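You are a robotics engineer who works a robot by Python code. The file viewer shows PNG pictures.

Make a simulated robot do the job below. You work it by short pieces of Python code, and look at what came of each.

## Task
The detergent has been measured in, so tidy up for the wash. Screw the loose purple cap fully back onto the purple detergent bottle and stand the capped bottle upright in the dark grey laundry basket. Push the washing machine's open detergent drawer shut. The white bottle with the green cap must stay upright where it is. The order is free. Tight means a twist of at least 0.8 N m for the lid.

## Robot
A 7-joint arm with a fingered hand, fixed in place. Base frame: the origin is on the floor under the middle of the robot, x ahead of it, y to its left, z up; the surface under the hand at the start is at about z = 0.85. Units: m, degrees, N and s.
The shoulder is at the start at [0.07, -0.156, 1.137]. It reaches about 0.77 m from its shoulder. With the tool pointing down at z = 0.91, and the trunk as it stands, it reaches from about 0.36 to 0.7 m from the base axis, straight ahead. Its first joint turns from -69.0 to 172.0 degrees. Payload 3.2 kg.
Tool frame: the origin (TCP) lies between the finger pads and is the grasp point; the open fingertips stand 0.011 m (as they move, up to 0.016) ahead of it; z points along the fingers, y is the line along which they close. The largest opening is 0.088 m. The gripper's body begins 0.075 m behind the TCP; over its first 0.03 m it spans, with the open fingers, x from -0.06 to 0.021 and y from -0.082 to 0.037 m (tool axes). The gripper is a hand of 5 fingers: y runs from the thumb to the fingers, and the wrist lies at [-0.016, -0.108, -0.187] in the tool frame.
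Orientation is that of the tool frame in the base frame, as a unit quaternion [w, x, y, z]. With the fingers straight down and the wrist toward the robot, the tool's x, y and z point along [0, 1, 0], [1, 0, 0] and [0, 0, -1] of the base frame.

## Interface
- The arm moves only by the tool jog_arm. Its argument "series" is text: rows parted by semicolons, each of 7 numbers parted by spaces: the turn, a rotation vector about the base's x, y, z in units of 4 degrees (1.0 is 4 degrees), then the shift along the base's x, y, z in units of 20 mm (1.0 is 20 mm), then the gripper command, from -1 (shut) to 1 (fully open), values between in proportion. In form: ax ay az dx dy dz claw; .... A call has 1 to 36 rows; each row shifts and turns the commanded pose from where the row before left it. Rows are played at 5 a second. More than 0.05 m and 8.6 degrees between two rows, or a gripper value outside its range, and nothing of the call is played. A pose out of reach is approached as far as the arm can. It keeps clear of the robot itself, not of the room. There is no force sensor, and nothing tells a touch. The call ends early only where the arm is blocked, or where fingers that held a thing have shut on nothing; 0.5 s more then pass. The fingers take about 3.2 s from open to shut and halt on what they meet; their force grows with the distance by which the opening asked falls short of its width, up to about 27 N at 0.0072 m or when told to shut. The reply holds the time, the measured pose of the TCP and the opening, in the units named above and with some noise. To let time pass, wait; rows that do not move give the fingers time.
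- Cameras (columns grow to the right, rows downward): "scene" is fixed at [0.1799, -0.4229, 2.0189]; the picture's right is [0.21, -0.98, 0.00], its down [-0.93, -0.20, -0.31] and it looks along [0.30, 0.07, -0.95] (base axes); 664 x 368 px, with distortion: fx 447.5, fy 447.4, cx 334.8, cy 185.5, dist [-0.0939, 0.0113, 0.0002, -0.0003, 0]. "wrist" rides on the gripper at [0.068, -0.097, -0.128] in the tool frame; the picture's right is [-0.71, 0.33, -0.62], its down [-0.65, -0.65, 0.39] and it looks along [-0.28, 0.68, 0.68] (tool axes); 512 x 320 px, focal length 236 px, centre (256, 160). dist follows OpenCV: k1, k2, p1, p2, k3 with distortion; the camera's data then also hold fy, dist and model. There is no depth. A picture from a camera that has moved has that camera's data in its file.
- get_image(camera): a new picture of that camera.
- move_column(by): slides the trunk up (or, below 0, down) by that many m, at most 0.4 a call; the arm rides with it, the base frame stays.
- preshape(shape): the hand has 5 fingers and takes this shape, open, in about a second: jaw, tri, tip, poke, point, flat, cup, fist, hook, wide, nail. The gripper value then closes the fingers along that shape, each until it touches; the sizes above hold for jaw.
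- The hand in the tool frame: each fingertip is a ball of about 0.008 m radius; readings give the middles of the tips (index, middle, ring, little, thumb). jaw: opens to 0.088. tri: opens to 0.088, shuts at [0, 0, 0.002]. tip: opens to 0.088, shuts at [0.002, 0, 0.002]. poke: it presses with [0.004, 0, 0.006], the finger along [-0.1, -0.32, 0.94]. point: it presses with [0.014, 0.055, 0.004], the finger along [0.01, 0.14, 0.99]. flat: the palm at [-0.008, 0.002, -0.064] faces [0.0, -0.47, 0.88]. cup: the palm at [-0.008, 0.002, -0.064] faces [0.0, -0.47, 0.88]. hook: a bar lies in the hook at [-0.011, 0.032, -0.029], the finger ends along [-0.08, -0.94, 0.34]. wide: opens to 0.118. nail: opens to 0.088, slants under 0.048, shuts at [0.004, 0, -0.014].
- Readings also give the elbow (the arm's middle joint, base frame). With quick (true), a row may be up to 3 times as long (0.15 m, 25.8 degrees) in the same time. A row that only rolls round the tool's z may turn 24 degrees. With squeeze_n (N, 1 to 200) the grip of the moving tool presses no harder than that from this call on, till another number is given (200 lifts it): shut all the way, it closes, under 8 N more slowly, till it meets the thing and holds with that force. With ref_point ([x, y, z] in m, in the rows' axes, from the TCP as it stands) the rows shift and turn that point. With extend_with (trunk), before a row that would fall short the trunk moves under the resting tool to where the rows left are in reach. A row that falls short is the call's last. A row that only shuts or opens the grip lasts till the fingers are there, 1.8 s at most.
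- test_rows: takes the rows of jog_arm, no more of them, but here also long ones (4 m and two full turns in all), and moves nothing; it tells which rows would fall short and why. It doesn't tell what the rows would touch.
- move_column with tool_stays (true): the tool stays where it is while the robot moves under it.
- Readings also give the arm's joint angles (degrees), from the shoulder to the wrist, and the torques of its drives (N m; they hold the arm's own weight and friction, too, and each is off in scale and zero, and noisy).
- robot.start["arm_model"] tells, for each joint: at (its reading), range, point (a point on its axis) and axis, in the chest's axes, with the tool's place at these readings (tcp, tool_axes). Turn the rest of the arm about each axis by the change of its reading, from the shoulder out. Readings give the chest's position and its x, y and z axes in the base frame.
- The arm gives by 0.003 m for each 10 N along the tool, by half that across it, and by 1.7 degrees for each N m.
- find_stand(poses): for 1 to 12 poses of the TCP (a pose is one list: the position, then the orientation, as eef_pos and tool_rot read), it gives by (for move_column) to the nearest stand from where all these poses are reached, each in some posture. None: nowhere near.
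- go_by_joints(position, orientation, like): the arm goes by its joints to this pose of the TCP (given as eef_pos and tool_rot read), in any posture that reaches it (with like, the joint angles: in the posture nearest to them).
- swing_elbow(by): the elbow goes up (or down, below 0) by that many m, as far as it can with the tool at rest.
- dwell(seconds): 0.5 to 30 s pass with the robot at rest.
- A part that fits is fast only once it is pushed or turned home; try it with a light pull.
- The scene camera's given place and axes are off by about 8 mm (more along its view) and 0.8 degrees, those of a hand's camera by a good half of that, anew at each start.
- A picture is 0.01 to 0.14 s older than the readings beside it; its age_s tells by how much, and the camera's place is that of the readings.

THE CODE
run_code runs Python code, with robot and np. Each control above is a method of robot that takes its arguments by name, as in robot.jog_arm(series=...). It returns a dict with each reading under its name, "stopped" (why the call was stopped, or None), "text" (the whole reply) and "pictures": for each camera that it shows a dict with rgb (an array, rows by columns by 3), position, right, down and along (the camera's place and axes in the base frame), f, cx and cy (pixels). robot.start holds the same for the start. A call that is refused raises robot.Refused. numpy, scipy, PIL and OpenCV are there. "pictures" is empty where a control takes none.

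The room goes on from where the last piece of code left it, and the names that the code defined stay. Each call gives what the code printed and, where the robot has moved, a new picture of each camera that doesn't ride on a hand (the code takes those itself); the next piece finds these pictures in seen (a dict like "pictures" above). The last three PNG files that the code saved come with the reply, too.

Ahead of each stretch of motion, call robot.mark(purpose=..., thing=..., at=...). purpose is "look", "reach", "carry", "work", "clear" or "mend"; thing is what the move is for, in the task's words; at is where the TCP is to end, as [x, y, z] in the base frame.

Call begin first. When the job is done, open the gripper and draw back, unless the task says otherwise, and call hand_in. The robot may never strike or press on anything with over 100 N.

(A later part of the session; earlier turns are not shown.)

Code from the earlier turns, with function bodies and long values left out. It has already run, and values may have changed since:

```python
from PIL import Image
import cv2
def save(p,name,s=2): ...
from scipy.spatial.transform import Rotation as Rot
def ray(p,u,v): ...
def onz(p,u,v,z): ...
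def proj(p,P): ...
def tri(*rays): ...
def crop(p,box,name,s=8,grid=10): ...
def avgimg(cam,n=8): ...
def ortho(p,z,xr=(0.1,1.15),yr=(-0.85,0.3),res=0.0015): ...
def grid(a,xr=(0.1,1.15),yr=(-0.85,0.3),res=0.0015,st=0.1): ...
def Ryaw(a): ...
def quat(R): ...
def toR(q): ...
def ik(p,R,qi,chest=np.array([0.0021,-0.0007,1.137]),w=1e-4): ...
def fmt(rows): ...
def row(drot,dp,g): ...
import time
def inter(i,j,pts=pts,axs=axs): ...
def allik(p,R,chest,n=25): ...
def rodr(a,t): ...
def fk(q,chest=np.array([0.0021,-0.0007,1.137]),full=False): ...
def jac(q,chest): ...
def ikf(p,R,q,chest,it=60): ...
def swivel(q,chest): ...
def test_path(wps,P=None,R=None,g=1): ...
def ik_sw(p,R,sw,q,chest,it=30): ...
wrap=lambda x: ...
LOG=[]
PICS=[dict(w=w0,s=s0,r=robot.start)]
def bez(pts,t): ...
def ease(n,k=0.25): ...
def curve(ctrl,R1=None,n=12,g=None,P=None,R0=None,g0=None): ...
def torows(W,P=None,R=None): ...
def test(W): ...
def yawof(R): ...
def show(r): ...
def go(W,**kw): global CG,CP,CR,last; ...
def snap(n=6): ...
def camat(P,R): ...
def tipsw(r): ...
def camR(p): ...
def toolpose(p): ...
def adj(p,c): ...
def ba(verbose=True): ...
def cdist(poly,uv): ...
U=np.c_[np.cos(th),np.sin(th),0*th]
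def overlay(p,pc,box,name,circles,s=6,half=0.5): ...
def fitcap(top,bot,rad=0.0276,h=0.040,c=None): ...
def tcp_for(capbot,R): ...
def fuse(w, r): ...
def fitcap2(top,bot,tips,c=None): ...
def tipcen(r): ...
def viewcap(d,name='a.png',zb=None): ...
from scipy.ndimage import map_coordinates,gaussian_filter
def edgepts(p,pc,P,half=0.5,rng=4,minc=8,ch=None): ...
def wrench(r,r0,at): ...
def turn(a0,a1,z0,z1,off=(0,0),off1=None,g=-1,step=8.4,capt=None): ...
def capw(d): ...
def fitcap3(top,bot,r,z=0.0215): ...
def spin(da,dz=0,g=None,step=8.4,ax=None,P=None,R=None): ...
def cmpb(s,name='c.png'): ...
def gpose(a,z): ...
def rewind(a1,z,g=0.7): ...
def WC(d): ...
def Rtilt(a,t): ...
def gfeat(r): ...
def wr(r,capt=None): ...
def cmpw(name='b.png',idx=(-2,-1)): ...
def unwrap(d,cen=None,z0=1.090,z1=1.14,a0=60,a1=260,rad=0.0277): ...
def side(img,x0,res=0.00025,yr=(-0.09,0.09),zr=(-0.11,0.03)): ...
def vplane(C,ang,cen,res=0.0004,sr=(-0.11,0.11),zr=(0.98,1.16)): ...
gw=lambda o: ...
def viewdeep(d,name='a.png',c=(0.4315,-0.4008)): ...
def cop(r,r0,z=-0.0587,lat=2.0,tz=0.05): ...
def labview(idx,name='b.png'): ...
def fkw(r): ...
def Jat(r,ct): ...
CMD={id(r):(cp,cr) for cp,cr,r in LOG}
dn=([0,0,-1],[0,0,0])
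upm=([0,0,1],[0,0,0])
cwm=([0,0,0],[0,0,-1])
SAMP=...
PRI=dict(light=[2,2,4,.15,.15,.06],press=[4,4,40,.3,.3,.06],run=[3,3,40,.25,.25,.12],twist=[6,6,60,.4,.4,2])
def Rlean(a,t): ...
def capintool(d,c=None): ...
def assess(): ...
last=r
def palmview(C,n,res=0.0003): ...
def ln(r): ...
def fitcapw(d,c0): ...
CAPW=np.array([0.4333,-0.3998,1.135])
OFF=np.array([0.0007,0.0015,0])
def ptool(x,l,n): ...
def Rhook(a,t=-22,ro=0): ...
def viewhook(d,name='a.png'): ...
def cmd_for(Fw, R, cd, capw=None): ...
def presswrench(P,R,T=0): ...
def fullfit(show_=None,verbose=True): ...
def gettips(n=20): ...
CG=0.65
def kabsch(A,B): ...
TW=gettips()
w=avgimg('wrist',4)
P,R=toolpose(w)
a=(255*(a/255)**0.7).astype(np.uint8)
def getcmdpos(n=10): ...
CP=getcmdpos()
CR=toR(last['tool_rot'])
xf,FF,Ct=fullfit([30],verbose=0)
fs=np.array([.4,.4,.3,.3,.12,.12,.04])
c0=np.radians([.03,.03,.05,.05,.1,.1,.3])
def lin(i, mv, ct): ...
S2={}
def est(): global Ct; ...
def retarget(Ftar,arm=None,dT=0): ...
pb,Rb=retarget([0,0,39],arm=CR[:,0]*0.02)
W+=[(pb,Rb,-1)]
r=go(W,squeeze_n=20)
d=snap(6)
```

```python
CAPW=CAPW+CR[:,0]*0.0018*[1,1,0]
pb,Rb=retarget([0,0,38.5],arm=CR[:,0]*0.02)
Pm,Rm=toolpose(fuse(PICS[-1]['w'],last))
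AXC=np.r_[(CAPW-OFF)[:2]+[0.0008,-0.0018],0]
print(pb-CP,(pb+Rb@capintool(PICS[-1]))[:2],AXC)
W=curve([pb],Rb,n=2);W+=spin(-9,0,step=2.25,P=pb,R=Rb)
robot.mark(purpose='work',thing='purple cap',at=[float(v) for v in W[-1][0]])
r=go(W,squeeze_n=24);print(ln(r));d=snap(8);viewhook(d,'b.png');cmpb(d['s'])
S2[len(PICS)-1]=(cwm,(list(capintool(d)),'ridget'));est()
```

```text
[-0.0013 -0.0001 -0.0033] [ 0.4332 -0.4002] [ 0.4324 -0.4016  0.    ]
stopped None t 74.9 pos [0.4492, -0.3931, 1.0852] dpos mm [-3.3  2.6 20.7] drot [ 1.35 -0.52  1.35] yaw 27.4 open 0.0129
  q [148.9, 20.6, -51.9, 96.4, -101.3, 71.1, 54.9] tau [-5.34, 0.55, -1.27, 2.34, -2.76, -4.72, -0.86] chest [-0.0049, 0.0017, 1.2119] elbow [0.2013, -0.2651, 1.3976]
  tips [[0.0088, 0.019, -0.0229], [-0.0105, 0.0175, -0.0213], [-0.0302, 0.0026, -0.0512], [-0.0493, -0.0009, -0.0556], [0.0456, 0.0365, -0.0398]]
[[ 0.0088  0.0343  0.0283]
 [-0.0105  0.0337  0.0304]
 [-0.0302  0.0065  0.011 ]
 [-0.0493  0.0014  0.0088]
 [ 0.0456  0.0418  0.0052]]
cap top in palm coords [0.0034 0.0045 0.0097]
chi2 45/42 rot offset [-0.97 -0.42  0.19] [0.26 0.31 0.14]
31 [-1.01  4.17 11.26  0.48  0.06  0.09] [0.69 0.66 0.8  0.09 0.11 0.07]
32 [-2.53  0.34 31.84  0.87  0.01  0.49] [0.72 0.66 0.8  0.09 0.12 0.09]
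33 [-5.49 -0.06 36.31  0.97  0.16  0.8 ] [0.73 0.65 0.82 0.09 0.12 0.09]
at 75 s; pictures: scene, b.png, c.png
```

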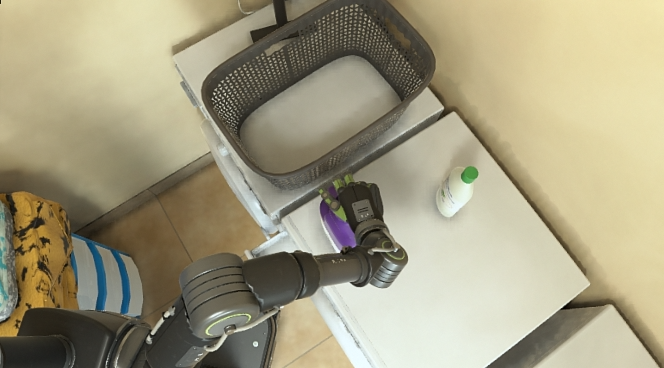

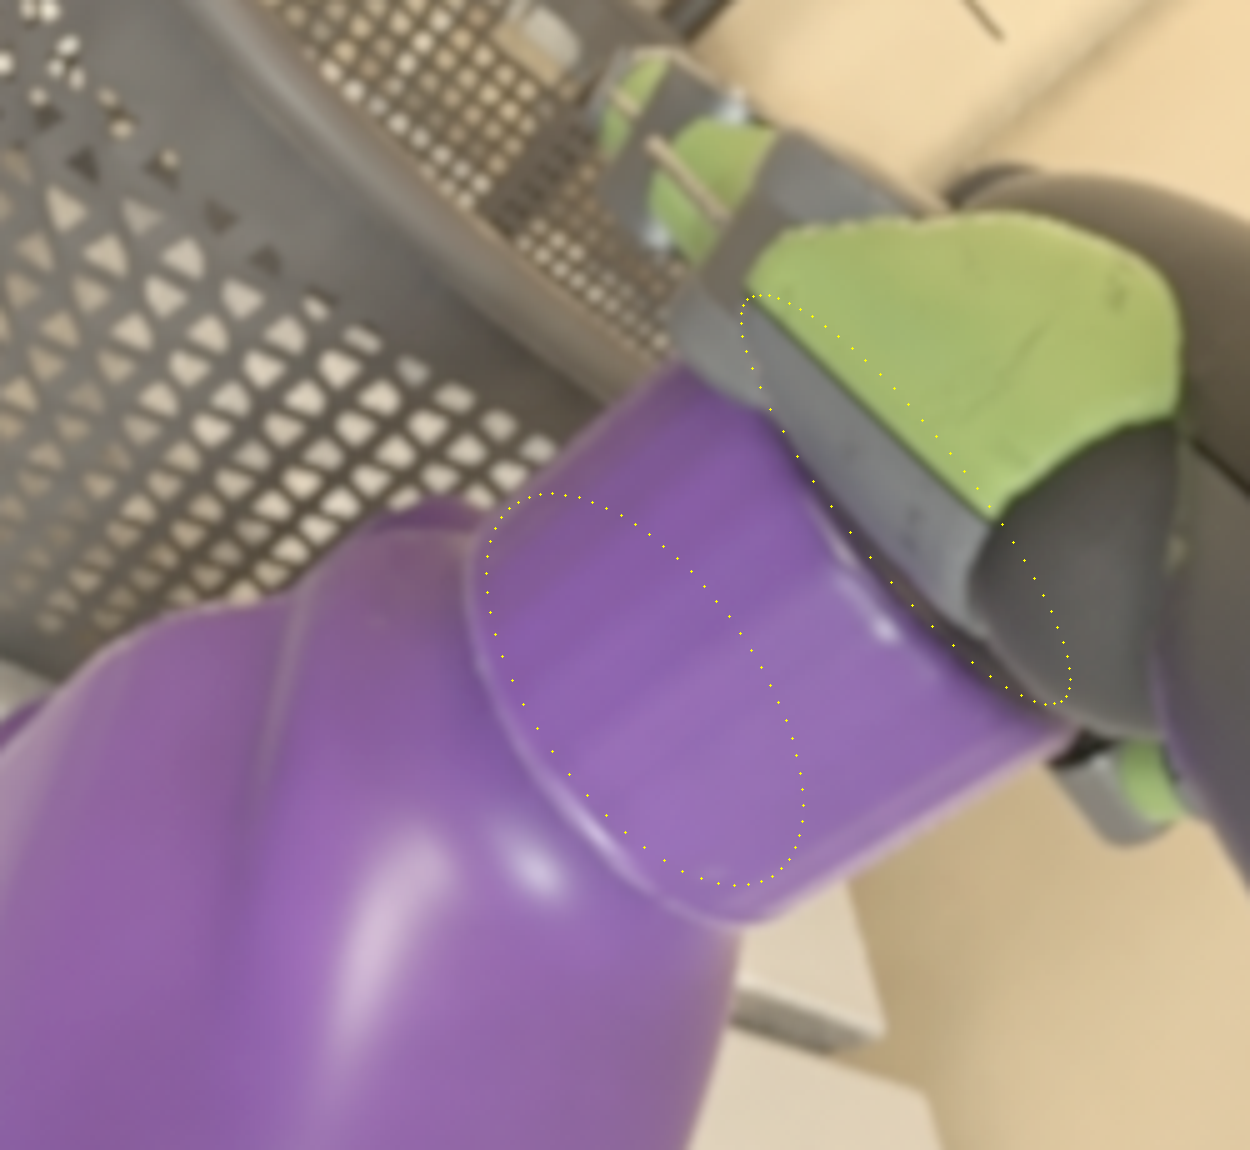

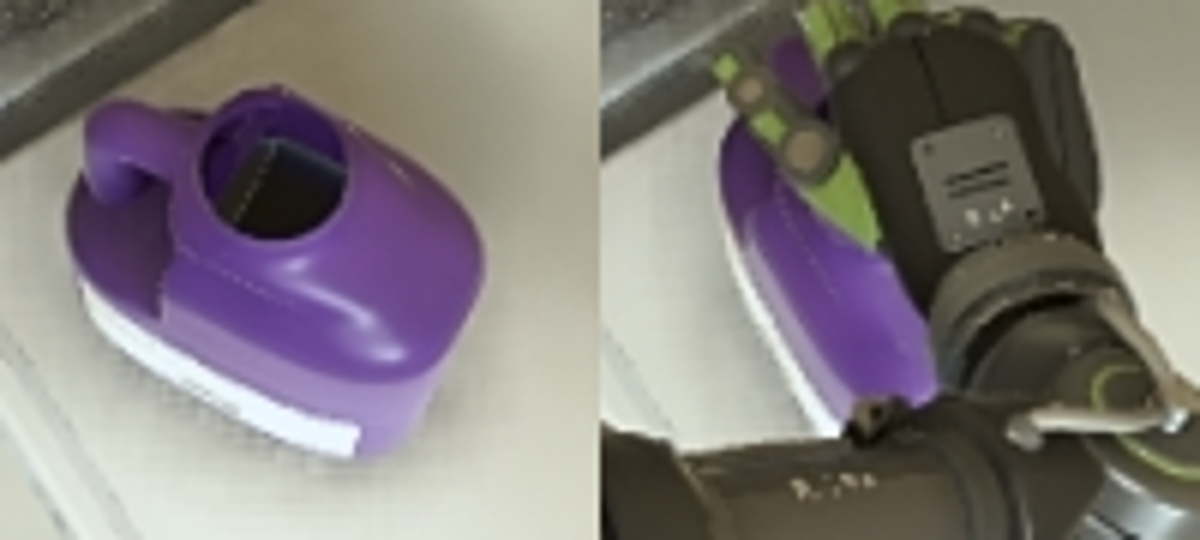

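```python
CD=ptool(0.0037,0.0013,0.0100)
Pm,Rm=toolpose(fuse(PICS[-1]['w'],last));CAPW=Pm+Rm@CD;print(CAPW);S2[33]=(cwm,(list(CD),'ridget'))
pb,Rb=retarget([-6.5,0,44.5],arm=CR[:,0]*0.025)
print(pb-CP)
W0=curve([pb],Rb,n=3);W0=W0+[W0[-1]]*2;W=[]
for k,(p,R,g) in enumerate(W0):
    ax=p+R@CD;ax[2]=0;M=Rot.from_euler('z',[-1,-3,-6,-10,-14][k],degrees=True).as_matrix();W.append((ax+M@(p-ax),M@R,-1))
robot.mark(purpose='work',thing='purple cap',at=[float(v) for v in W[-1][0]])
r=go(W,squeeze_n=27);print(ln(r));d=snap(8);viewhook(d,'b.png');cmpb(d['s'])
if not r['stopped']:
    S2[len(PICS)-1]=(cwm,(list(CD),'ridget'));est()
```

```text
[ 0.4293 -0.3995  1.1352]
[ 0.0007 -0.0004 -0.0045]
stopped None t 76.3 pos [0.4486, -0.3932, 1.0849] dpos mm [-5.   7.7 24.9] drot [ 1.46 -1.    1.78] yaw 14.0 open 0.0129
  q [152.6, 15.6, -52.0, 106.6, -91.7, 60.4, 54.6] tau [-8.85, 1.81, -1.44, 3.39, -2.6, -7.08, -1.04] chest [-0.0083, 0.0037, 1.2107] elbow [0.1928, -0.2416, 1.4098]
  tips [[0.0088, 0.019, -0.0229], [-0.0113, 0.017, -0.022], [-0.0303, 0.0001, -0.0532], [-0.0494, -0.0022, -0.0578], [0.0482, 0.037, -0.0397]]
[[ 0.0088  0.0343  0.0283]
 [-0.0113  0.0329  0.0301]
 [-0.0303  0.0034  0.0104]
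 [-0.0494 -0.0008  0.0074]
 [ 0.0482  0.0423  0.005 ]]
cap top in palm coords [-0.0009  0.0014  0.0098]
chi2 83/57 rot offset [-1.32 -0.01  0.26] [0.22 0.28 0.13]
31 [-1.32  4.05 10.69  0.6  -0.09  0.07] [0.68 0.65 0.78 0.08 0.1  0.07]
32 [-2.72  0.23 31.39  0.99 -0.14  0.46] [0.72 0.66 0.78 0.08 0.11 0.09]
33 [-5.67 -0.18 35.84  1.13 -0.11  0.78] [0.73 0.64 0.8  0.08 0.11 0.09]
34 [-11.     5.61  44.41   1.24  -0.04   1.09] [0.76 0.64 0.85 0.08 0.12 0.09]
at 76 s; pictures: scene, b.png, c.png
```

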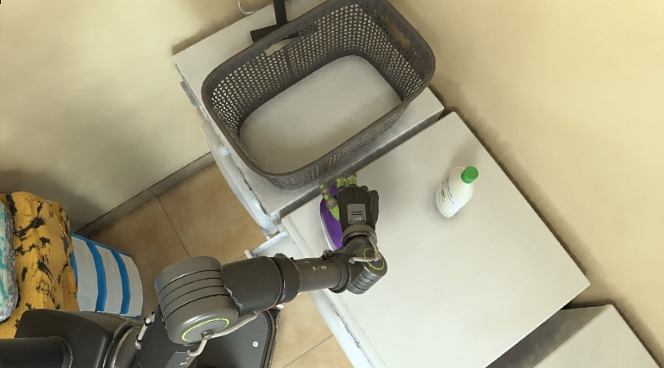

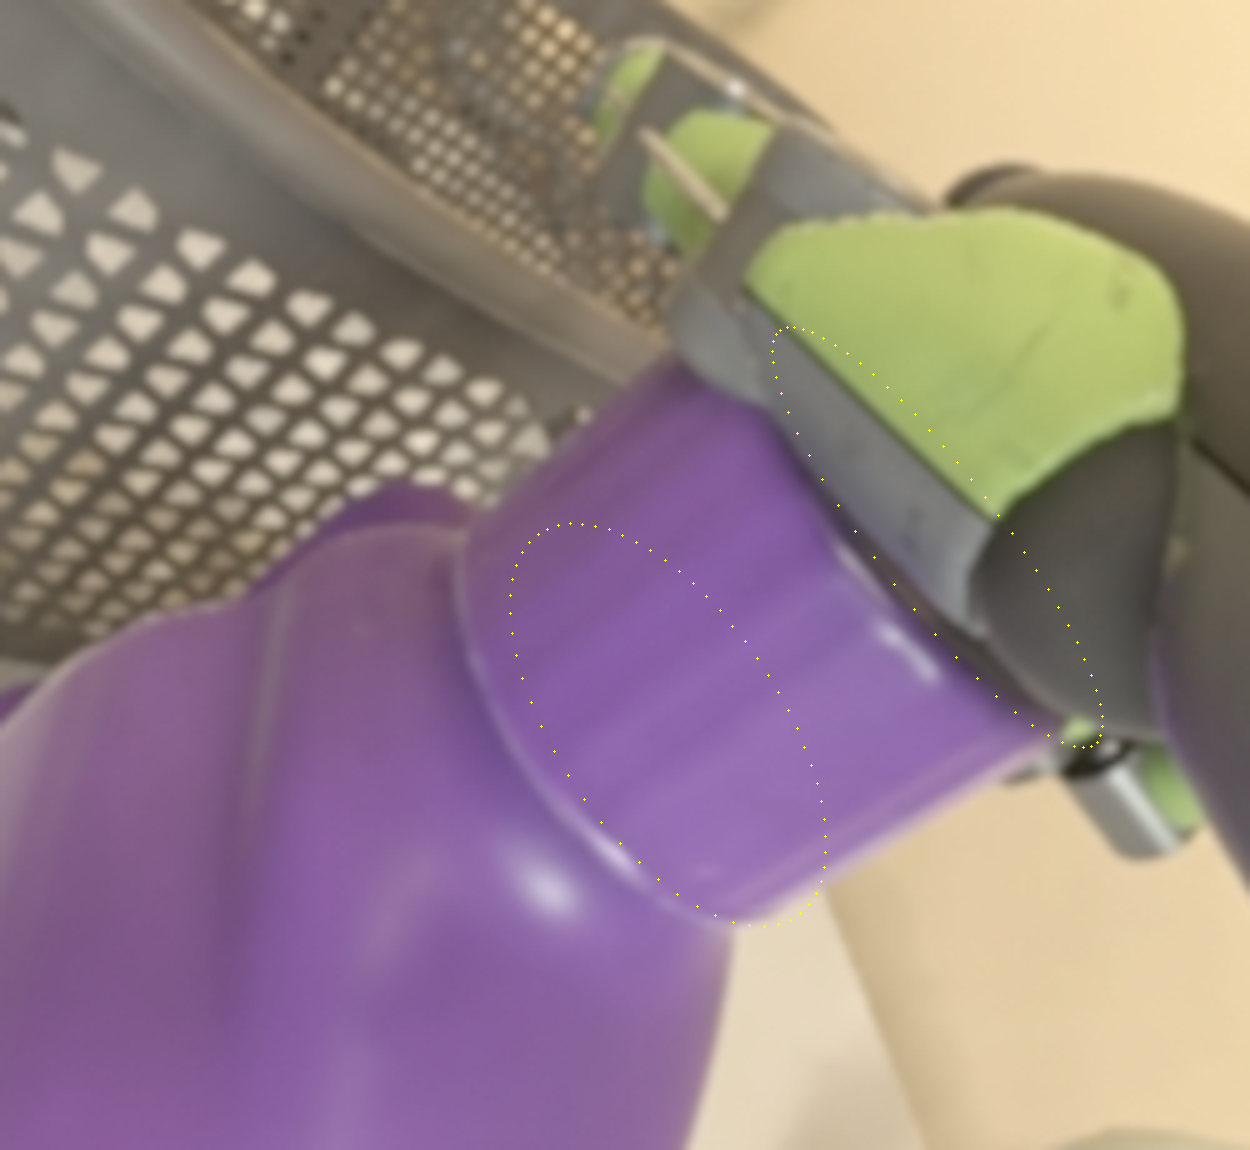

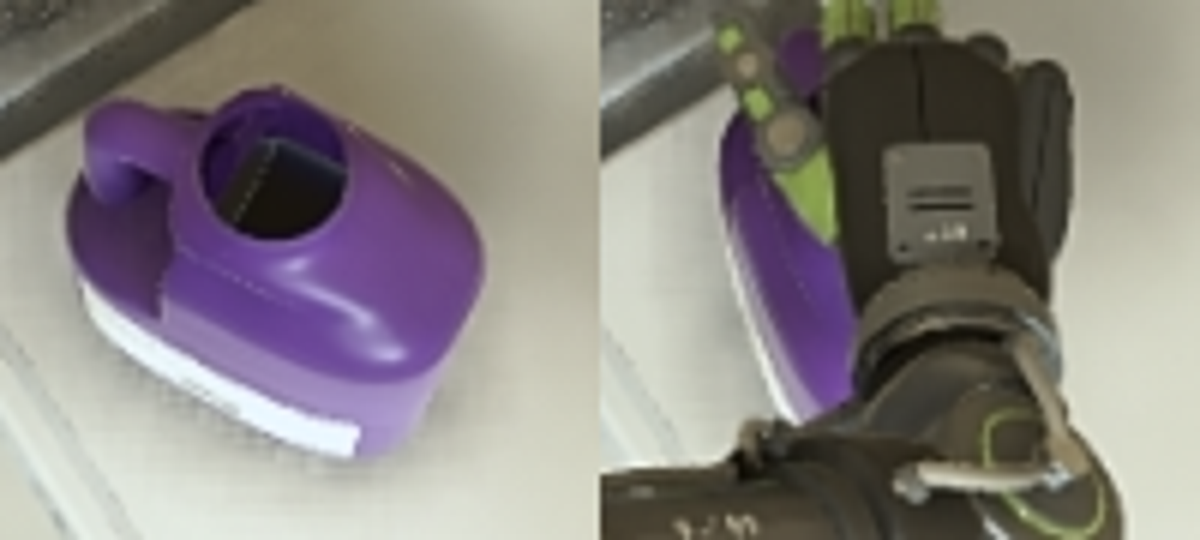

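```python
p35,R35=retarget([-7,3,33],arm=CR[:,0]*0.025);p0_,R0_=retarget([0,0,0],arm=CR[:,0]*0.025)
Pm,Rm=toolpose(fuse(PICS[-1]['w'],last));print(p0_,Pm,Pm+Rm@CD)
robot.mark(purpose='reach',thing='purple detergent bottle',at=[0.427,-0.39,1.115])
W=[(p35,R35,0.2),(p35,R35,1.0)]+curve([p0_+[0,0,0.008]],R0_,n=6,g=1,P=p35,R0=R35)
r=go(W,squeeze_n=200);print(ln(r));time.sleep(.5);d=snap(8);viewhook(d,'b.png');cmpb(d['s'])
```

```text
[ 0.4472 -0.3958  1.0857] [ 0.4485 -0.3937  1.0843] [ 0.428  -0.3951  1.135 ]
stopped None t 79.3 pos [0.4472, -0.3952, 1.0941] dpos mm [0.  0.6 0.4] drot [-0.78 -0.62  0.43] yaw 12.1 open 0.0398
  q [153.7, 11.0, -54.5, 110.5, -89.4, 62.0, 55.2] tau [8.39, -3.29, -1.63, -3.85, 0.84, 0.8, 0.03] chest [-0.0007, -0.0017, 1.2114] elbow [0.1898, -0.2268, 1.4191]
  tips [[0.0096, 0.0314, -0.0167], [-0.0115, 0.0338, -0.012], [-0.0311, 0.0283, -0.0153], [-0.0507, 0.0197, -0.0276], [0.0448, 0.0362, -0.0376]]
[[ 0.0096  0.0481  0.028 ]
 [-0.0115  0.0525  0.031 ]
 [-0.0311  0.0461  0.0307]
 [-0.0507  0.0327  0.0238]
 [ 0.0448  0.0426  0.0073]]
cap top in palm coords [0.0002 0.0044 0.0187]
at 79 s; pictures: scene, b.png, c.png
```

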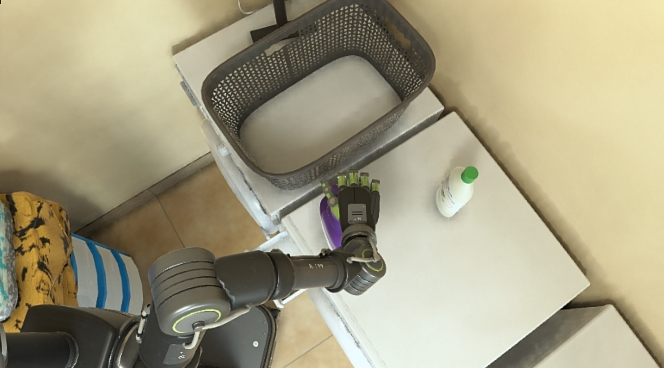

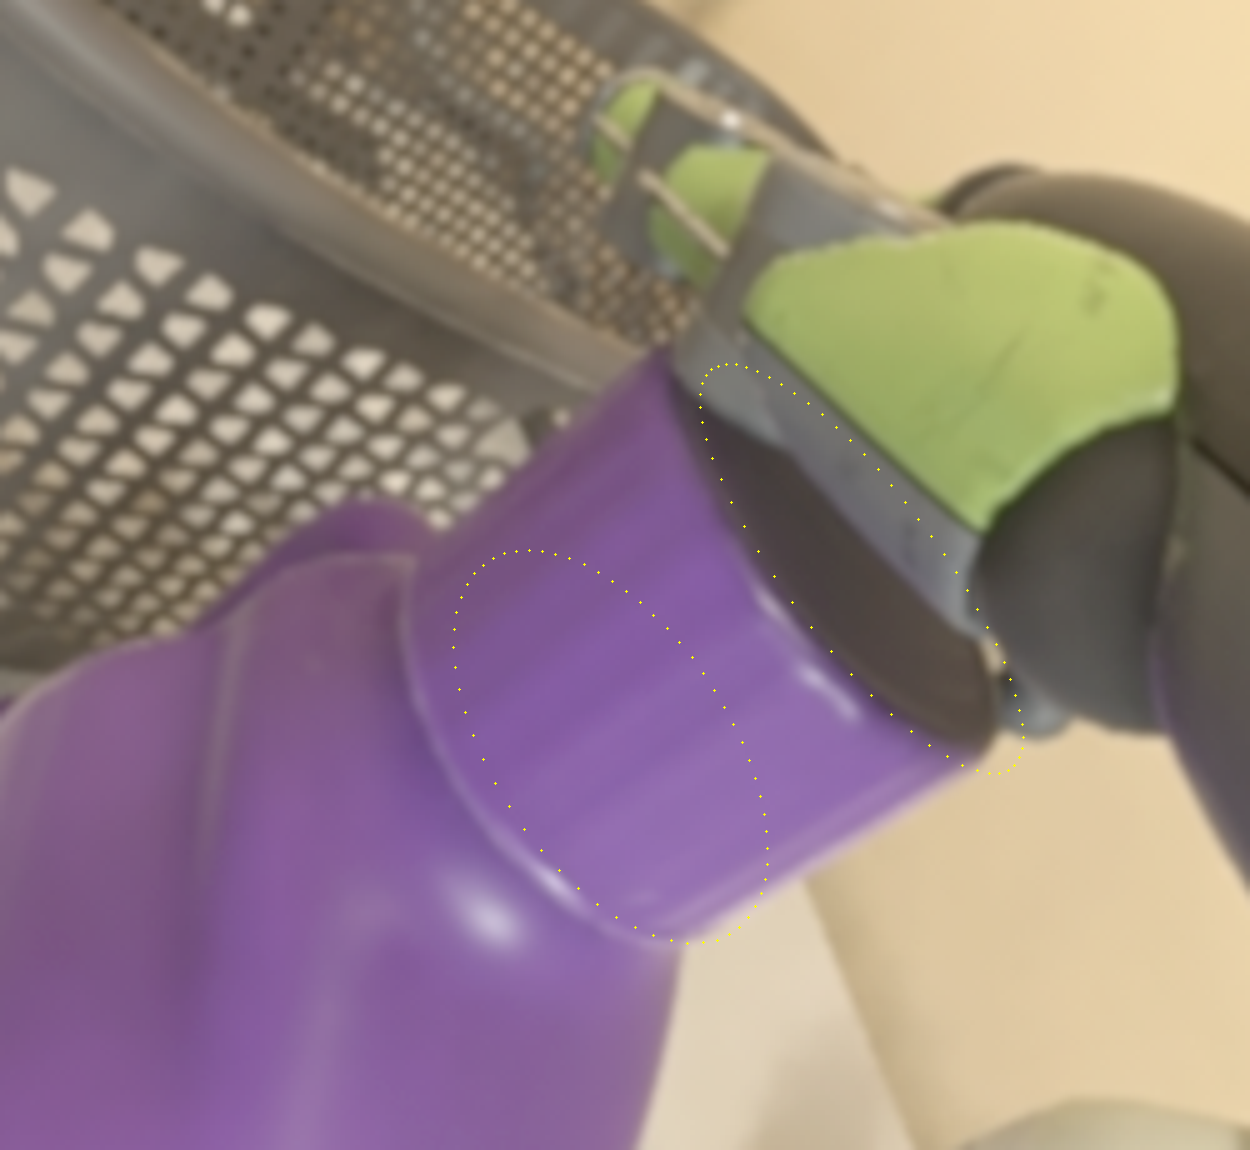

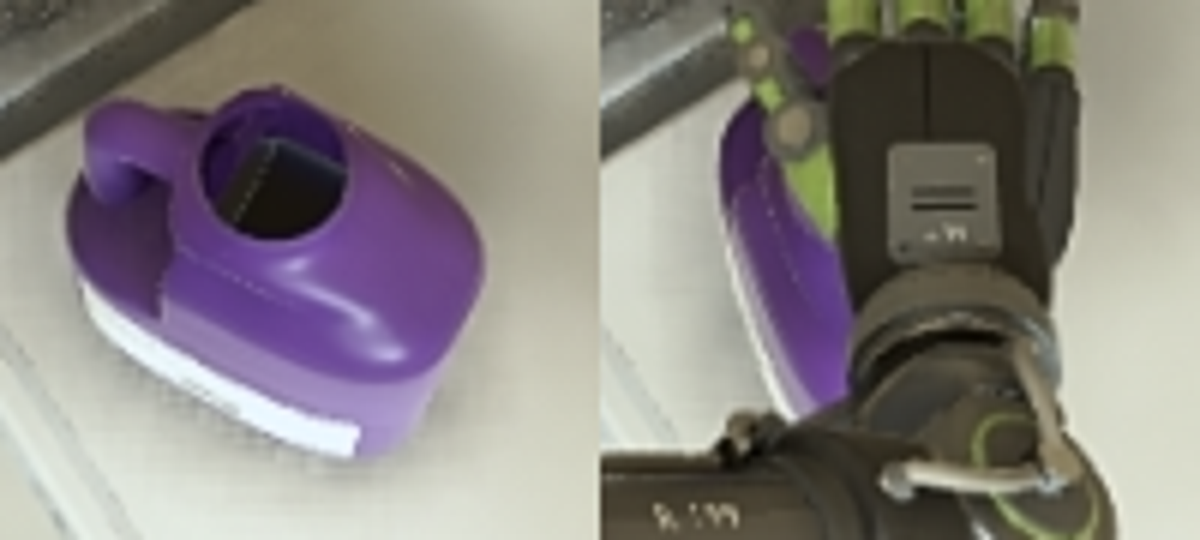

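```python
S2[35]=(upm,(list(CD),'free'));S2[34]=(cwm,(list(ptool(0.0045,0.0015,0.0098)),'ridget'));est()
def capfit_bottom(d,c0):
    C=WC(d);c=np.array(c0,float);v=C['position'][:2]-c[:2];a0=np.arctan2(v[1],v[0]);A=a0+np.radians(np.arange(-62,63,3))
    g=gaussian_filter(np.log(d['w']['rgb'].astype(float).sum(2)),0.7);g=g-gaussian_filter(g,2.5);best=None
    for dx in np.arange(-.008,.008,.0002):
        for dy in np.arange(-.008,.008,.0002):
            uv=proj(C,np.c_[c[0]+dx+0.0277*np.cos(A),c[1]+dy+0.0277*np.sin(A),np.full(len(A),1.0952)]);s=np.clip(map_coordinates(g,[uv[:,1],uv[:,0]],order=1),-.05,.05).mean()
            if best is None or s>best[0]:best=(s,dx,dy)
    return c+[best[1],best[2],0]
ims=[];CC={}
for i in (28,32,33,34,35):
    d=PICS[i];P,R=toolpose(fuse(d['w'],d['r']));c0_=P+R@ptool(0.003,0.003,0.015);c=capfit_bottom(d,c0_);CC[i]=c;y=yawof(R);print(i,c,y)
    C=WC(d);A,Z=np.meshgrid(np.radians(np.arange(y+50,y+230,0.15)),np.arange(1.108,1.072,-0.0002));rad=np.where(Z>1.0945,0.0277,0.0277+(1.0945-Z)*0.35)
    uv=proj(C,np.c_[(c[0]+rad*np.cos(A)).ravel(),(c[1]+rad*np.sin(A)).ravel(),Z.ravel()])
    a=cv2.remap(d['w']['rgb'].astype(np.float32),uv[:,0].reshape(A.shape).astype(np.float32),uv[:,1].reshape(A.shape).astype(np.float32),cv2.INTER_CUBIC)
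    g=np.log(a.sum(2)+10);g=gaussian_filter(g,1.5)-gaussian_filter(g,14);im=np.clip(128+g*2500,0,255).astype(np.uint8);im[:6,::67]=255;ims.append(im)
Image.fromarray(np.vstack(ims)).save('a.png')
```

```text
chi2 98/72 rot offset [-0.89 -0.57  0.35] [0.09 0.1  0.08]
31 [-0.99  4.28 11.39  0.44  0.11  0.04] [0.65 0.62 0.73 0.05 0.05 0.05]
32 [-2.5   0.46 31.91  0.83  0.07  0.42] [0.7  0.63 0.75 0.05 0.06 0.07]
33 [-5.44  0.06 36.38  0.97  0.11  0.73] [0.72 0.61 0.76 0.05 0.06 0.07]
34 [-10.76   5.84  44.95   1.07   0.18   1.02] [0.75 0.62 0.81 0.05 0.06 0.07]
35 [-0. -0. -0.  0. -0. -0.] [0.01 0.01 0.01 0.01 0.01 0.01]
28 [ 0.4324 -0.4009  1.1406] 35.13410139432765
32 [ 0.4308 -0.3999  1.1303] 35.94463757037145
33 [ 0.4269 -0.3992  1.13  ] 27.410474005040367
34 [ 0.4256 -0.3927  1.1298] 13.905194755662265
35 [ 0.4254 -0.393   1.139 ] 12.115031271125014
Traceback (most recent call last):
  File "code72", line 18, in <module>
    Image.fromarray(np.vstack(ims)).save('a.png')
                    ~~~~~~~~~^^^^^
ValueError: all the input array dimensions except for the concatenation axis must match exactly, but along dimension 1, the array at index 0 has size 1201 and the array at index 2 has size 1200
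at 79 s; pictures: none, as the robot has not moved
```

```python
Image.fromarray(np.vstack([im[:,:1200] for im in ims])).save('a.png')
save(PICS[35]['w'],'w.png',3)
```

```text
at 79 s; pictures: a.png, w.png
```

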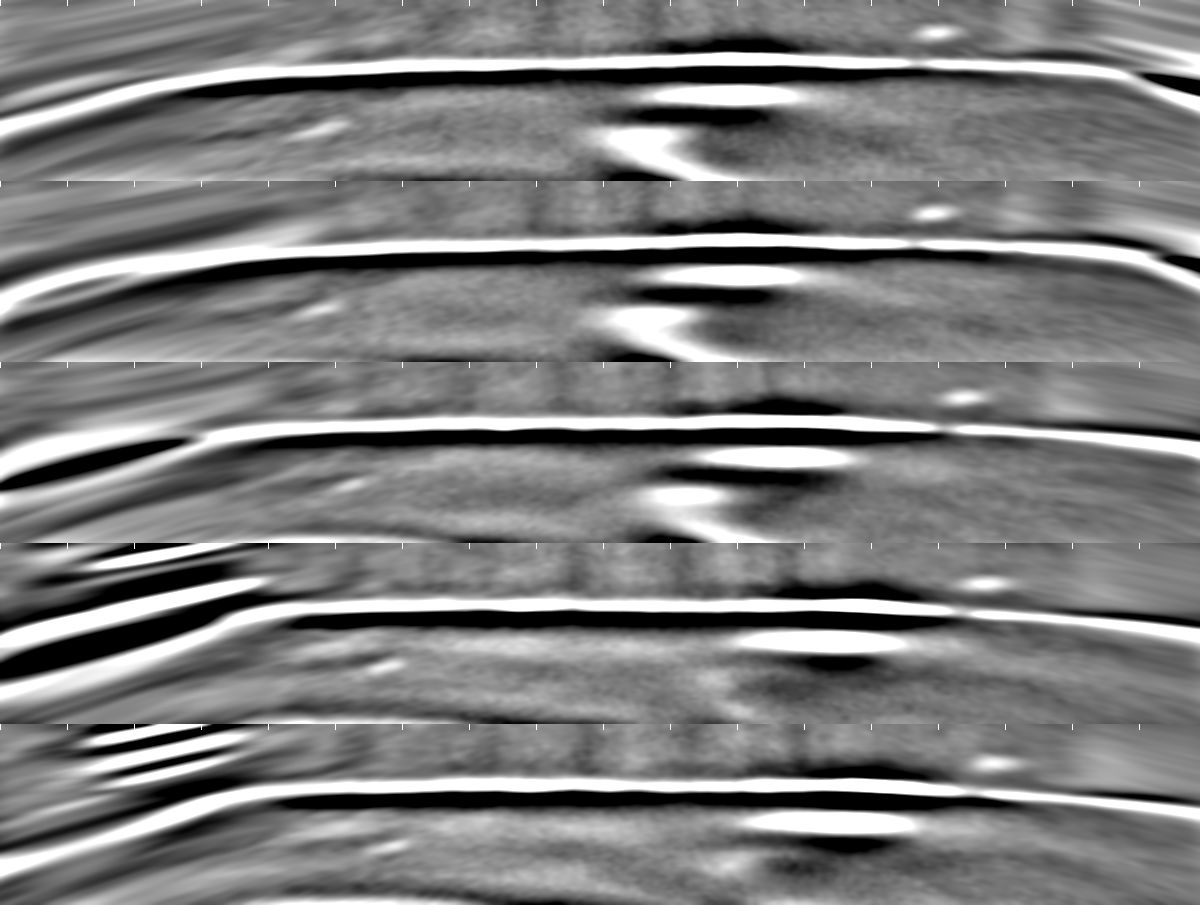

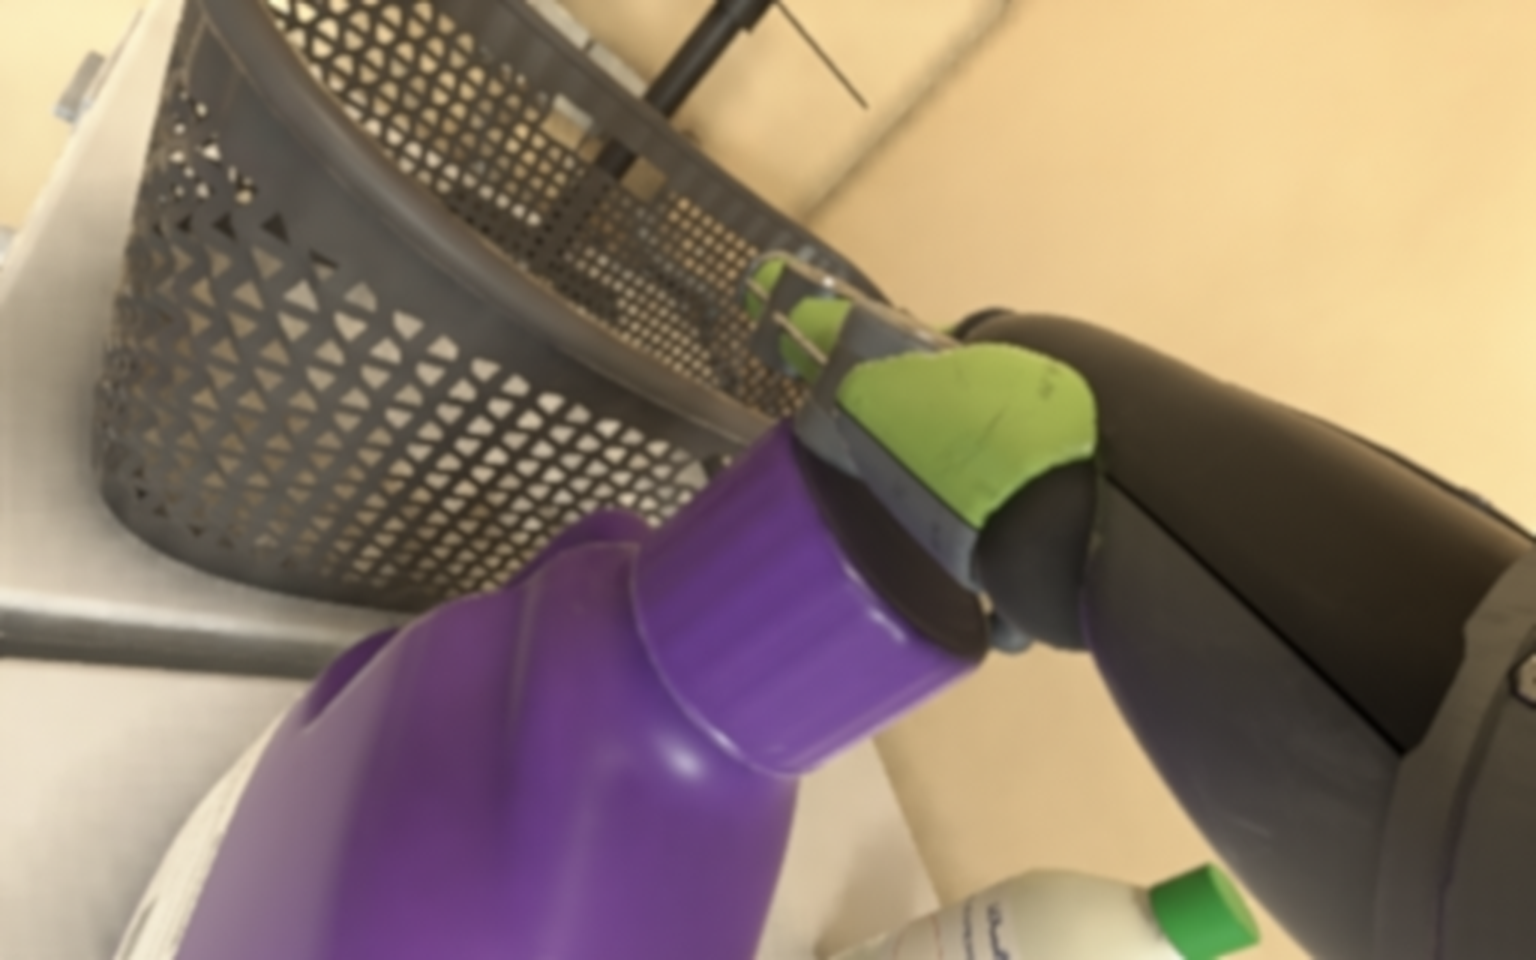

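```python
CR=Rot.from_rotvec(np.radians([-0.89,-0.57,0.35])).as_matrix()@CR
CAPW=np.array([0.4258,-0.3924,1.135]);OFF=np.array([0.0,0.0013,0.0]);GT=np.array([-0.0075,-0.0005,0])
YC=15
Rg=Ryaw(YC);pg=CAPW-OFF-Rg@GT;pg[2]=1.117
def spline(pts,n,P=None,k=0.25):
    from scipy.interpolate import PchipInterpolator
    pts=np.array([CP if P is None else P]+list(pts),float);L=np.r_[0,np.cumsum(np.linalg.norm(np.diff(pts,axis=0),axis=1))]
    f=PchipInterpolator(L,pts);return f(ease(n,k)*L[-1])
ph=pg+[0,0,0.043]
Wup=[];rv=Rot.from_matrix(Rg@CR.T).as_rotvec()
for s in ease(7):
    s2=s**1.6;Wup.append((CP+(ph-CP)*np.array([s2,s2,s]),Rot.from_rotvec(rv*s2).as_matrix()@CR,1))
for p,R,g in Wup:
    T=np.array(last['fingertips'])@R.T+p;print(np.round(np.linalg.norm(T[:,:2]-CAPW[:2],axis=1),3),T[:,2].round(3))
for yc in (8,12,15,20):
  for xm in (0.595,0.605):
    R=Ryaw(yc)
    w=[(ph,R),(pg,R),(pg+[0,0,0.12],R),([0.435,-0.375,1.35],R),([0.48,-0.325,1.388],R),([0.54,-0.26,1.388],R),([xm-.01,-0.215,1.375],R),([xm,-0.21,1.35],R),([xm+.03,-0.21,1.28],R),([0.65,-0.21,1.2],R),([0.655,-0.21,1.12],R)]
    print(yc,xm,test_path(w,CP,CR,1)[:170])
```

```text
[0.044 0.051 0.057 0.065 0.055] [1.124 1.121 1.122 1.131 1.146]
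[0.043 0.05  0.055 0.064 0.056] [1.134 1.131 1.132 1.141 1.156]
[0.041 0.048 0.053 0.062 0.057] [1.145 1.141 1.143 1.153 1.167]
[0.04  0.044 0.049 0.058 0.058] [1.155 1.151 1.153 1.164 1.177]
[0.038 0.04  0.045 0.055 0.06 ] [1.165 1.161 1.163 1.175 1.186]
[0.036 0.036 0.04  0.051 0.062] [1.173 1.169 1.172 1.184 1.194]
[0.035 0.034 0.038 0.049 0.063] [1.177 1.172 1.175 1.188 1.198]
8 0.595 every row is in reach
8 0.605 every row is in reach
12 0.595 every row is in reach
12 0.605 would fall short: row 7 (row 7: the arm is stretched; short by 0.011 m and 0.0 degrees; another posture of the arm reaches the last pose; with extend_with the robot looks
15 0.595 every row is in reach
15 0.605 would fall short: row 7 (row 7: the arm is stretched; short by 0.019 m and 0.0 degrees; another posture of the arm reaches the last pose; with extend_with the robot looks
20 0.595 would fall short: row 7 (row 7: the arm is stretched; short by 0.01 m and 0.0 degrees; another posture of the arm reaches the last pose; with extend_with the robot looks 
20 0.605 would fall short: row 7, 8 (row 7: the arm is stretched; short by 0.035 m and 0.0 degrees; another posture of the arm reaches the last pose; with extend_with the robot lo
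at 79 s; pictures: scene
```

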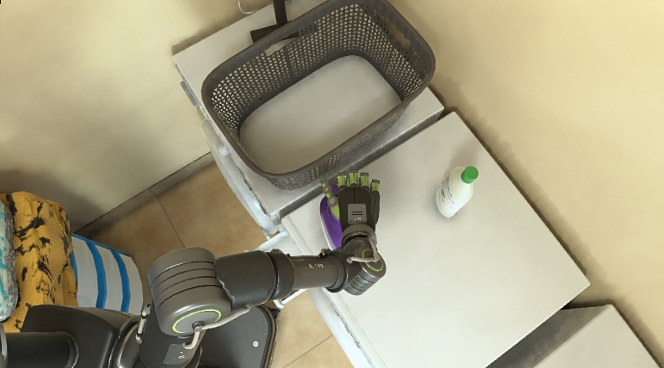

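```python
Rg=Ryaw(8);pg=CAPW-OFF-Rg@GT;pg[2]=1.115;ph=pg+[0,0,0.045]
Wup=[];rv=Rot.from_matrix(Rg@CR.T).as_rotvec()
for s in ease(7):
    s2=s**1.6;Wup.append((CP+(ph-CP)*np.array([s2,s2,s]),Rot.from_rotvec(rv*s2).as_matrix()@CR,1))
robot.mark(purpose='reach',thing='purple detergent bottle',at=[float(v) for v in pg])
r=go(Wup)
r=robot.preshape(shape='jaw');CG=1.0;last=r;show(r);time.sleep(0.7)
d=snap(4);c=fitcapw(d,CAPW);print(c)
overlay(d['w'],WC(d),(130,110,340,300),'a.png',[(c+0.0277*U,(255,255,0)),(c-[0,0,.0405]+0.0277*U,(255,255,0))],s=5,half=0)
if np.linalg.norm(c-CAPW)<0.003 and r['fingertips'][4][1]<-0.045:
    CAPW=(c+CAPW)/2;pg=CAPW-OFF-Rg@GT;pg[2]=1.115
    W=curve([pg],Rg,n=4,g=0.8);W+=[(pg,Rg,-1)]
    r=go(W);print(tipcen(r));d=snap(4);save(d['w'],'w.png',2)
```

```text
stopped None t 81.1 pos [0.4253, -0.3873, 1.1605] dpos mm [ 0.  -1.1  0.5] drot [-0.15 -0.17 -0.3 ] yaw 7.7 open 0.0398
  q [150.6, -8.2, -62.7, 104.3, -109.0, 67.5, 87.9] tau [10.41, -1.85, -4.37, -4.05, 0.77, 0.16, 0.03] chest [-0.0003, -0.0008, 1.2125] elbow [0.2021, -0.1458, 1.4201]
  tips [[0.0096, 0.0314, -0.0167], [-0.0115, 0.0338, -0.012], [-0.0314, 0.029, -0.015], [-0.0507, 0.0197, -0.0276], [0.0448, 0.0362, -0.0376]]
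stopped None t 82.0 pos [0.4252, -0.3876, 1.1602] dpos mm [-0.1 -1.4  0.2] drot [ 0.01 -0.16 -0.13] yaw 7.9 open 0.087
  q [150.6, -8.1, -62.7, 104.3, -108.9, 67.5, 87.8] tau [9.84, -2.21, -4.34, -3.7, 0.72, 0.04, 0.02] chest [-0.0004, -0.0011, 1.2125] elbow [0.2021, -0.1458, 1.4201]
  tips [[0.0098, 0.0502, -0.0011], [-0.0097, 0.0511, 0.0036], [-0.0281, 0.0532, -0.002], [-0.0478, 0.0469, -0.0202], [0.0081, -0.0469, 0.0045]]
[ 0.4269 -0.3941  1.135 ]
stopped None t 88.5 pos [0.4255, -0.3868, 1.1146] dpos mm [-0.3  0.3 -0.4] drot [ 0.08  0.09 -0.3 ] yaw 7.7 open 0.0401
  q [147.7, -5.7, -59.5, 107.7, -104.3, 62.5, 81.7] tau [10.76, -2.58, -4.57, -4.19, 1.06, -0.11, -0.02] chest [-0.0007, -0.0006, 1.2125] elbow [0.2132, -0.1559, 1.4167]
  tips [[0.0086, 0.0266, 0.0036], [-0.0098, 0.0302, 0.0036], [-0.028, 0.0237, -0.0002], [-0.0435, 0.0234, -0.012], [-0.0001, -0.0365, 0.0034]]
(array([-0.0074, -0.0034,  0.0339]), array([ 0.0001, -0.0002,  0.0001, -0.    ]))
at 89 s; pictures: scene, a.png, w.png
```

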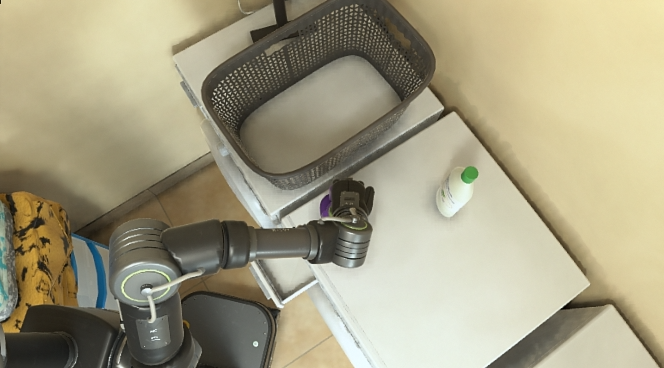

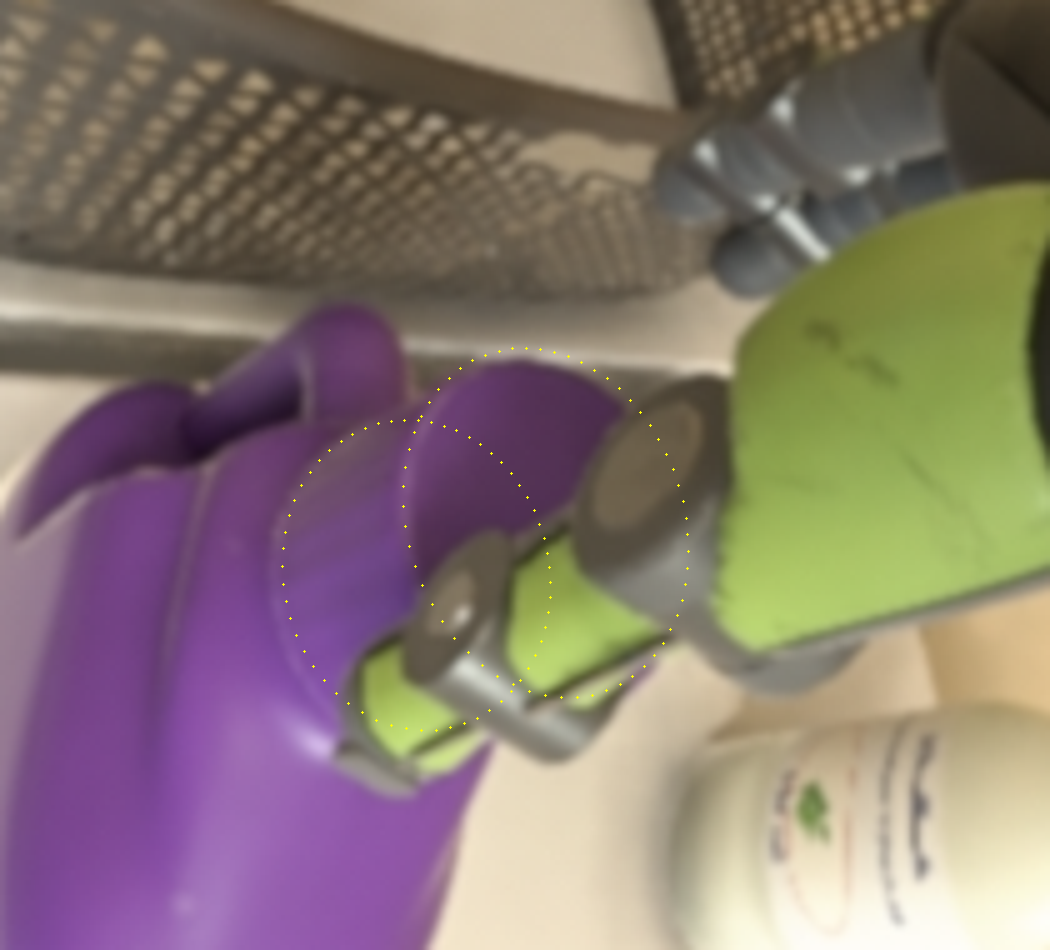

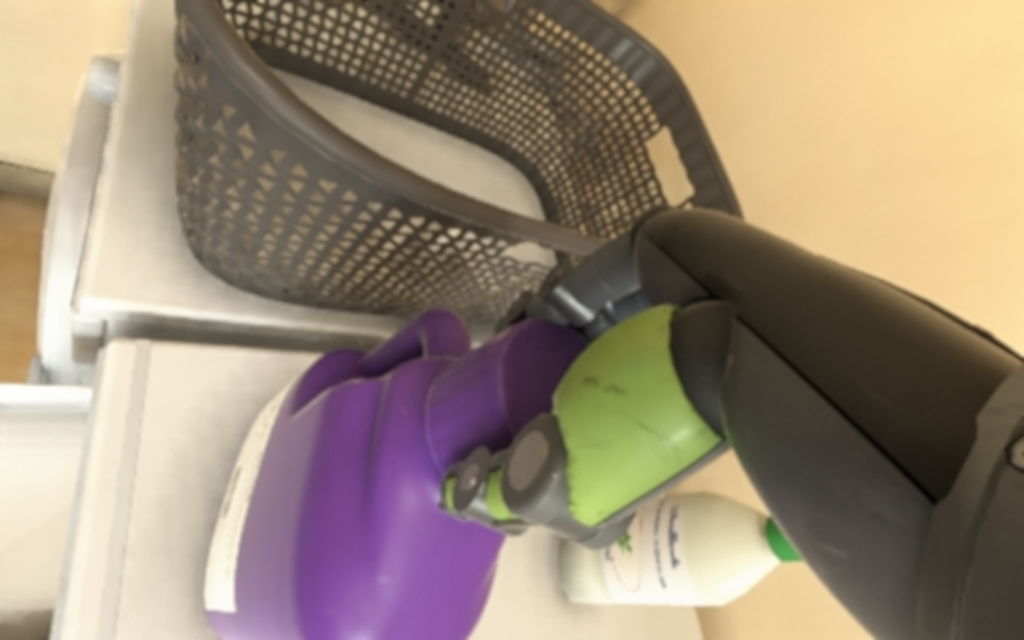

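```python
robot.mark(purpose='carry',thing='purple detergent bottle',at=[0.66,-0.195,1.12])
W=curve([CP+[0,0,0.035]],n=4)
r=go(W);print(tipcen(r));d=snap(4)
S2={};S2[len(PICS)-1]=(upm,([-.0074,-.0034,0],'press'));est()
a=np.hstack([PICS[i]['w']['rgb'][110:320,90:330] for i in (-2,-1)]);Image.fromarray((255*(a/255)**0.7).astype(np.uint8)).resize((480*3,210*3),Image.BICUBIC).save('a.png')
```

```text
stopped None t 90.6 pos [0.424, -0.386, 1.1498] dpos mm [-1.8  1.1 -0.2] drot [ 0.16  0.01 -0.13] yaw 7.9 open 0.0397
  q [150.9, -8.1, -61.8, 105.9, -108.4, 66.2, 86.6] tau [16.59, -4.01, -7.75, -7.76, 2.33, 0.54, 0.16] chest [0.002, -0.0028, 1.2129] elbow [0.2063, -0.1461, 1.4252]
  tips [[0.0098, 0.0277, 0.0029], [-0.0099, 0.0307, 0.0035], [-0.028, 0.0237, -0.0002], [-0.0435, 0.0234, -0.012], [-0.0008, -0.0362, 0.0029]]
(array([-0.0061, -0.0026,  0.034 ]), array([ 0.0002, -0.0005,  0.0002, -0.    ]))
chi2 100/12 rot offset [-0.27 -2.4  -0.34] [0.3  0.57 0.13]
38 [  2.42  -1.52 -10.39   0.03   0.83   0.06] [0.77 0.64 1.05 0.11 0.24 0.05]
at 91 s; pictures: scene, a.png
```

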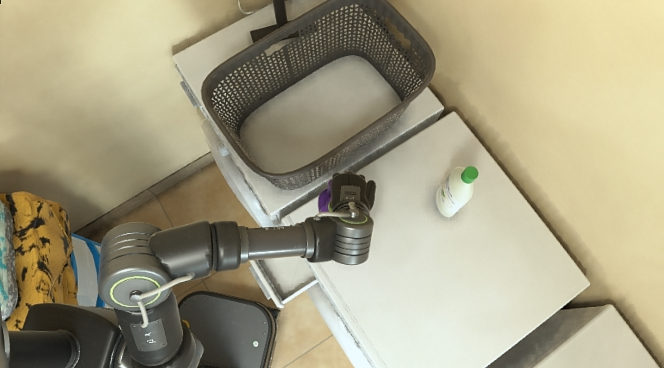

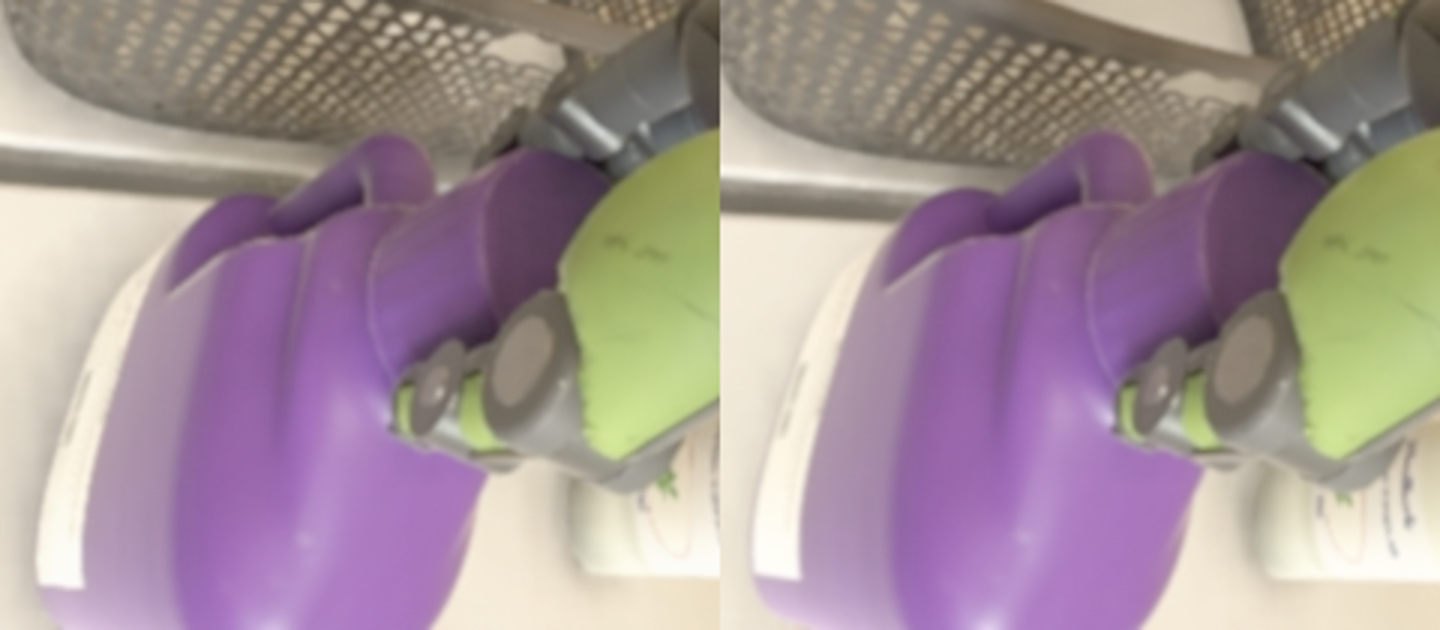

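```python
pts=spline([[0.424,-0.388,1.27],[0.428,-0.382,1.365],[0.452,-0.352,1.402],[0.51,-0.275,1.405],[0.575,-0.187,1.392]],20)
W=[(p,CR,-1) for p in pts]
pts2=spline([[0.603,-0.187,1.352],[0.64,-0.19,1.275],[0.662,-0.193,1.2],[0.665,-0.193,1.14]],12,P=pts[-1])
W2=[(p,CR,-1) for p in pts2]
t=test(W+W2);print(t)
if t.startswith('every'):
    r=go(W);print(tipcen(r));d=snap(4);save(d['w'],'w.png',3);crop(d['s'],(180,0,420,220),'a.png',4)
```

```text
every row is in reach
stopped None t 95.9 pos [0.5765, -0.1875, 1.3944] dpos mm [ 1.5 -0.5  2.4] drot [ 0.17 -0.15 -0.13] yaw 7.9 open 0.0396
  q [139.6, -10.4, -67.8, 32.7, -108.8, 91.5, 153.9] tau [24.31, 0.05, -5.7, -4.44, 1.25, -3.07, 0.15] chest [0.0052, -0.0019, 1.2149] elbow [0.2412, -0.1339, 1.3968]
  tips [[0.0098, 0.0277, 0.0029], [-0.0099, 0.0307, 0.0035], [-0.028, 0.0237, -0.0002], [-0.0435, 0.0234, -0.012], [-0.0003, -0.0346, 0.0028]]
(array([-0.0062, -0.0019,  0.0333]), array([ 0.0003, -0.0005,  0.0003, -0.0001]))
at 96 s; pictures: scene, w.png, a.png
```

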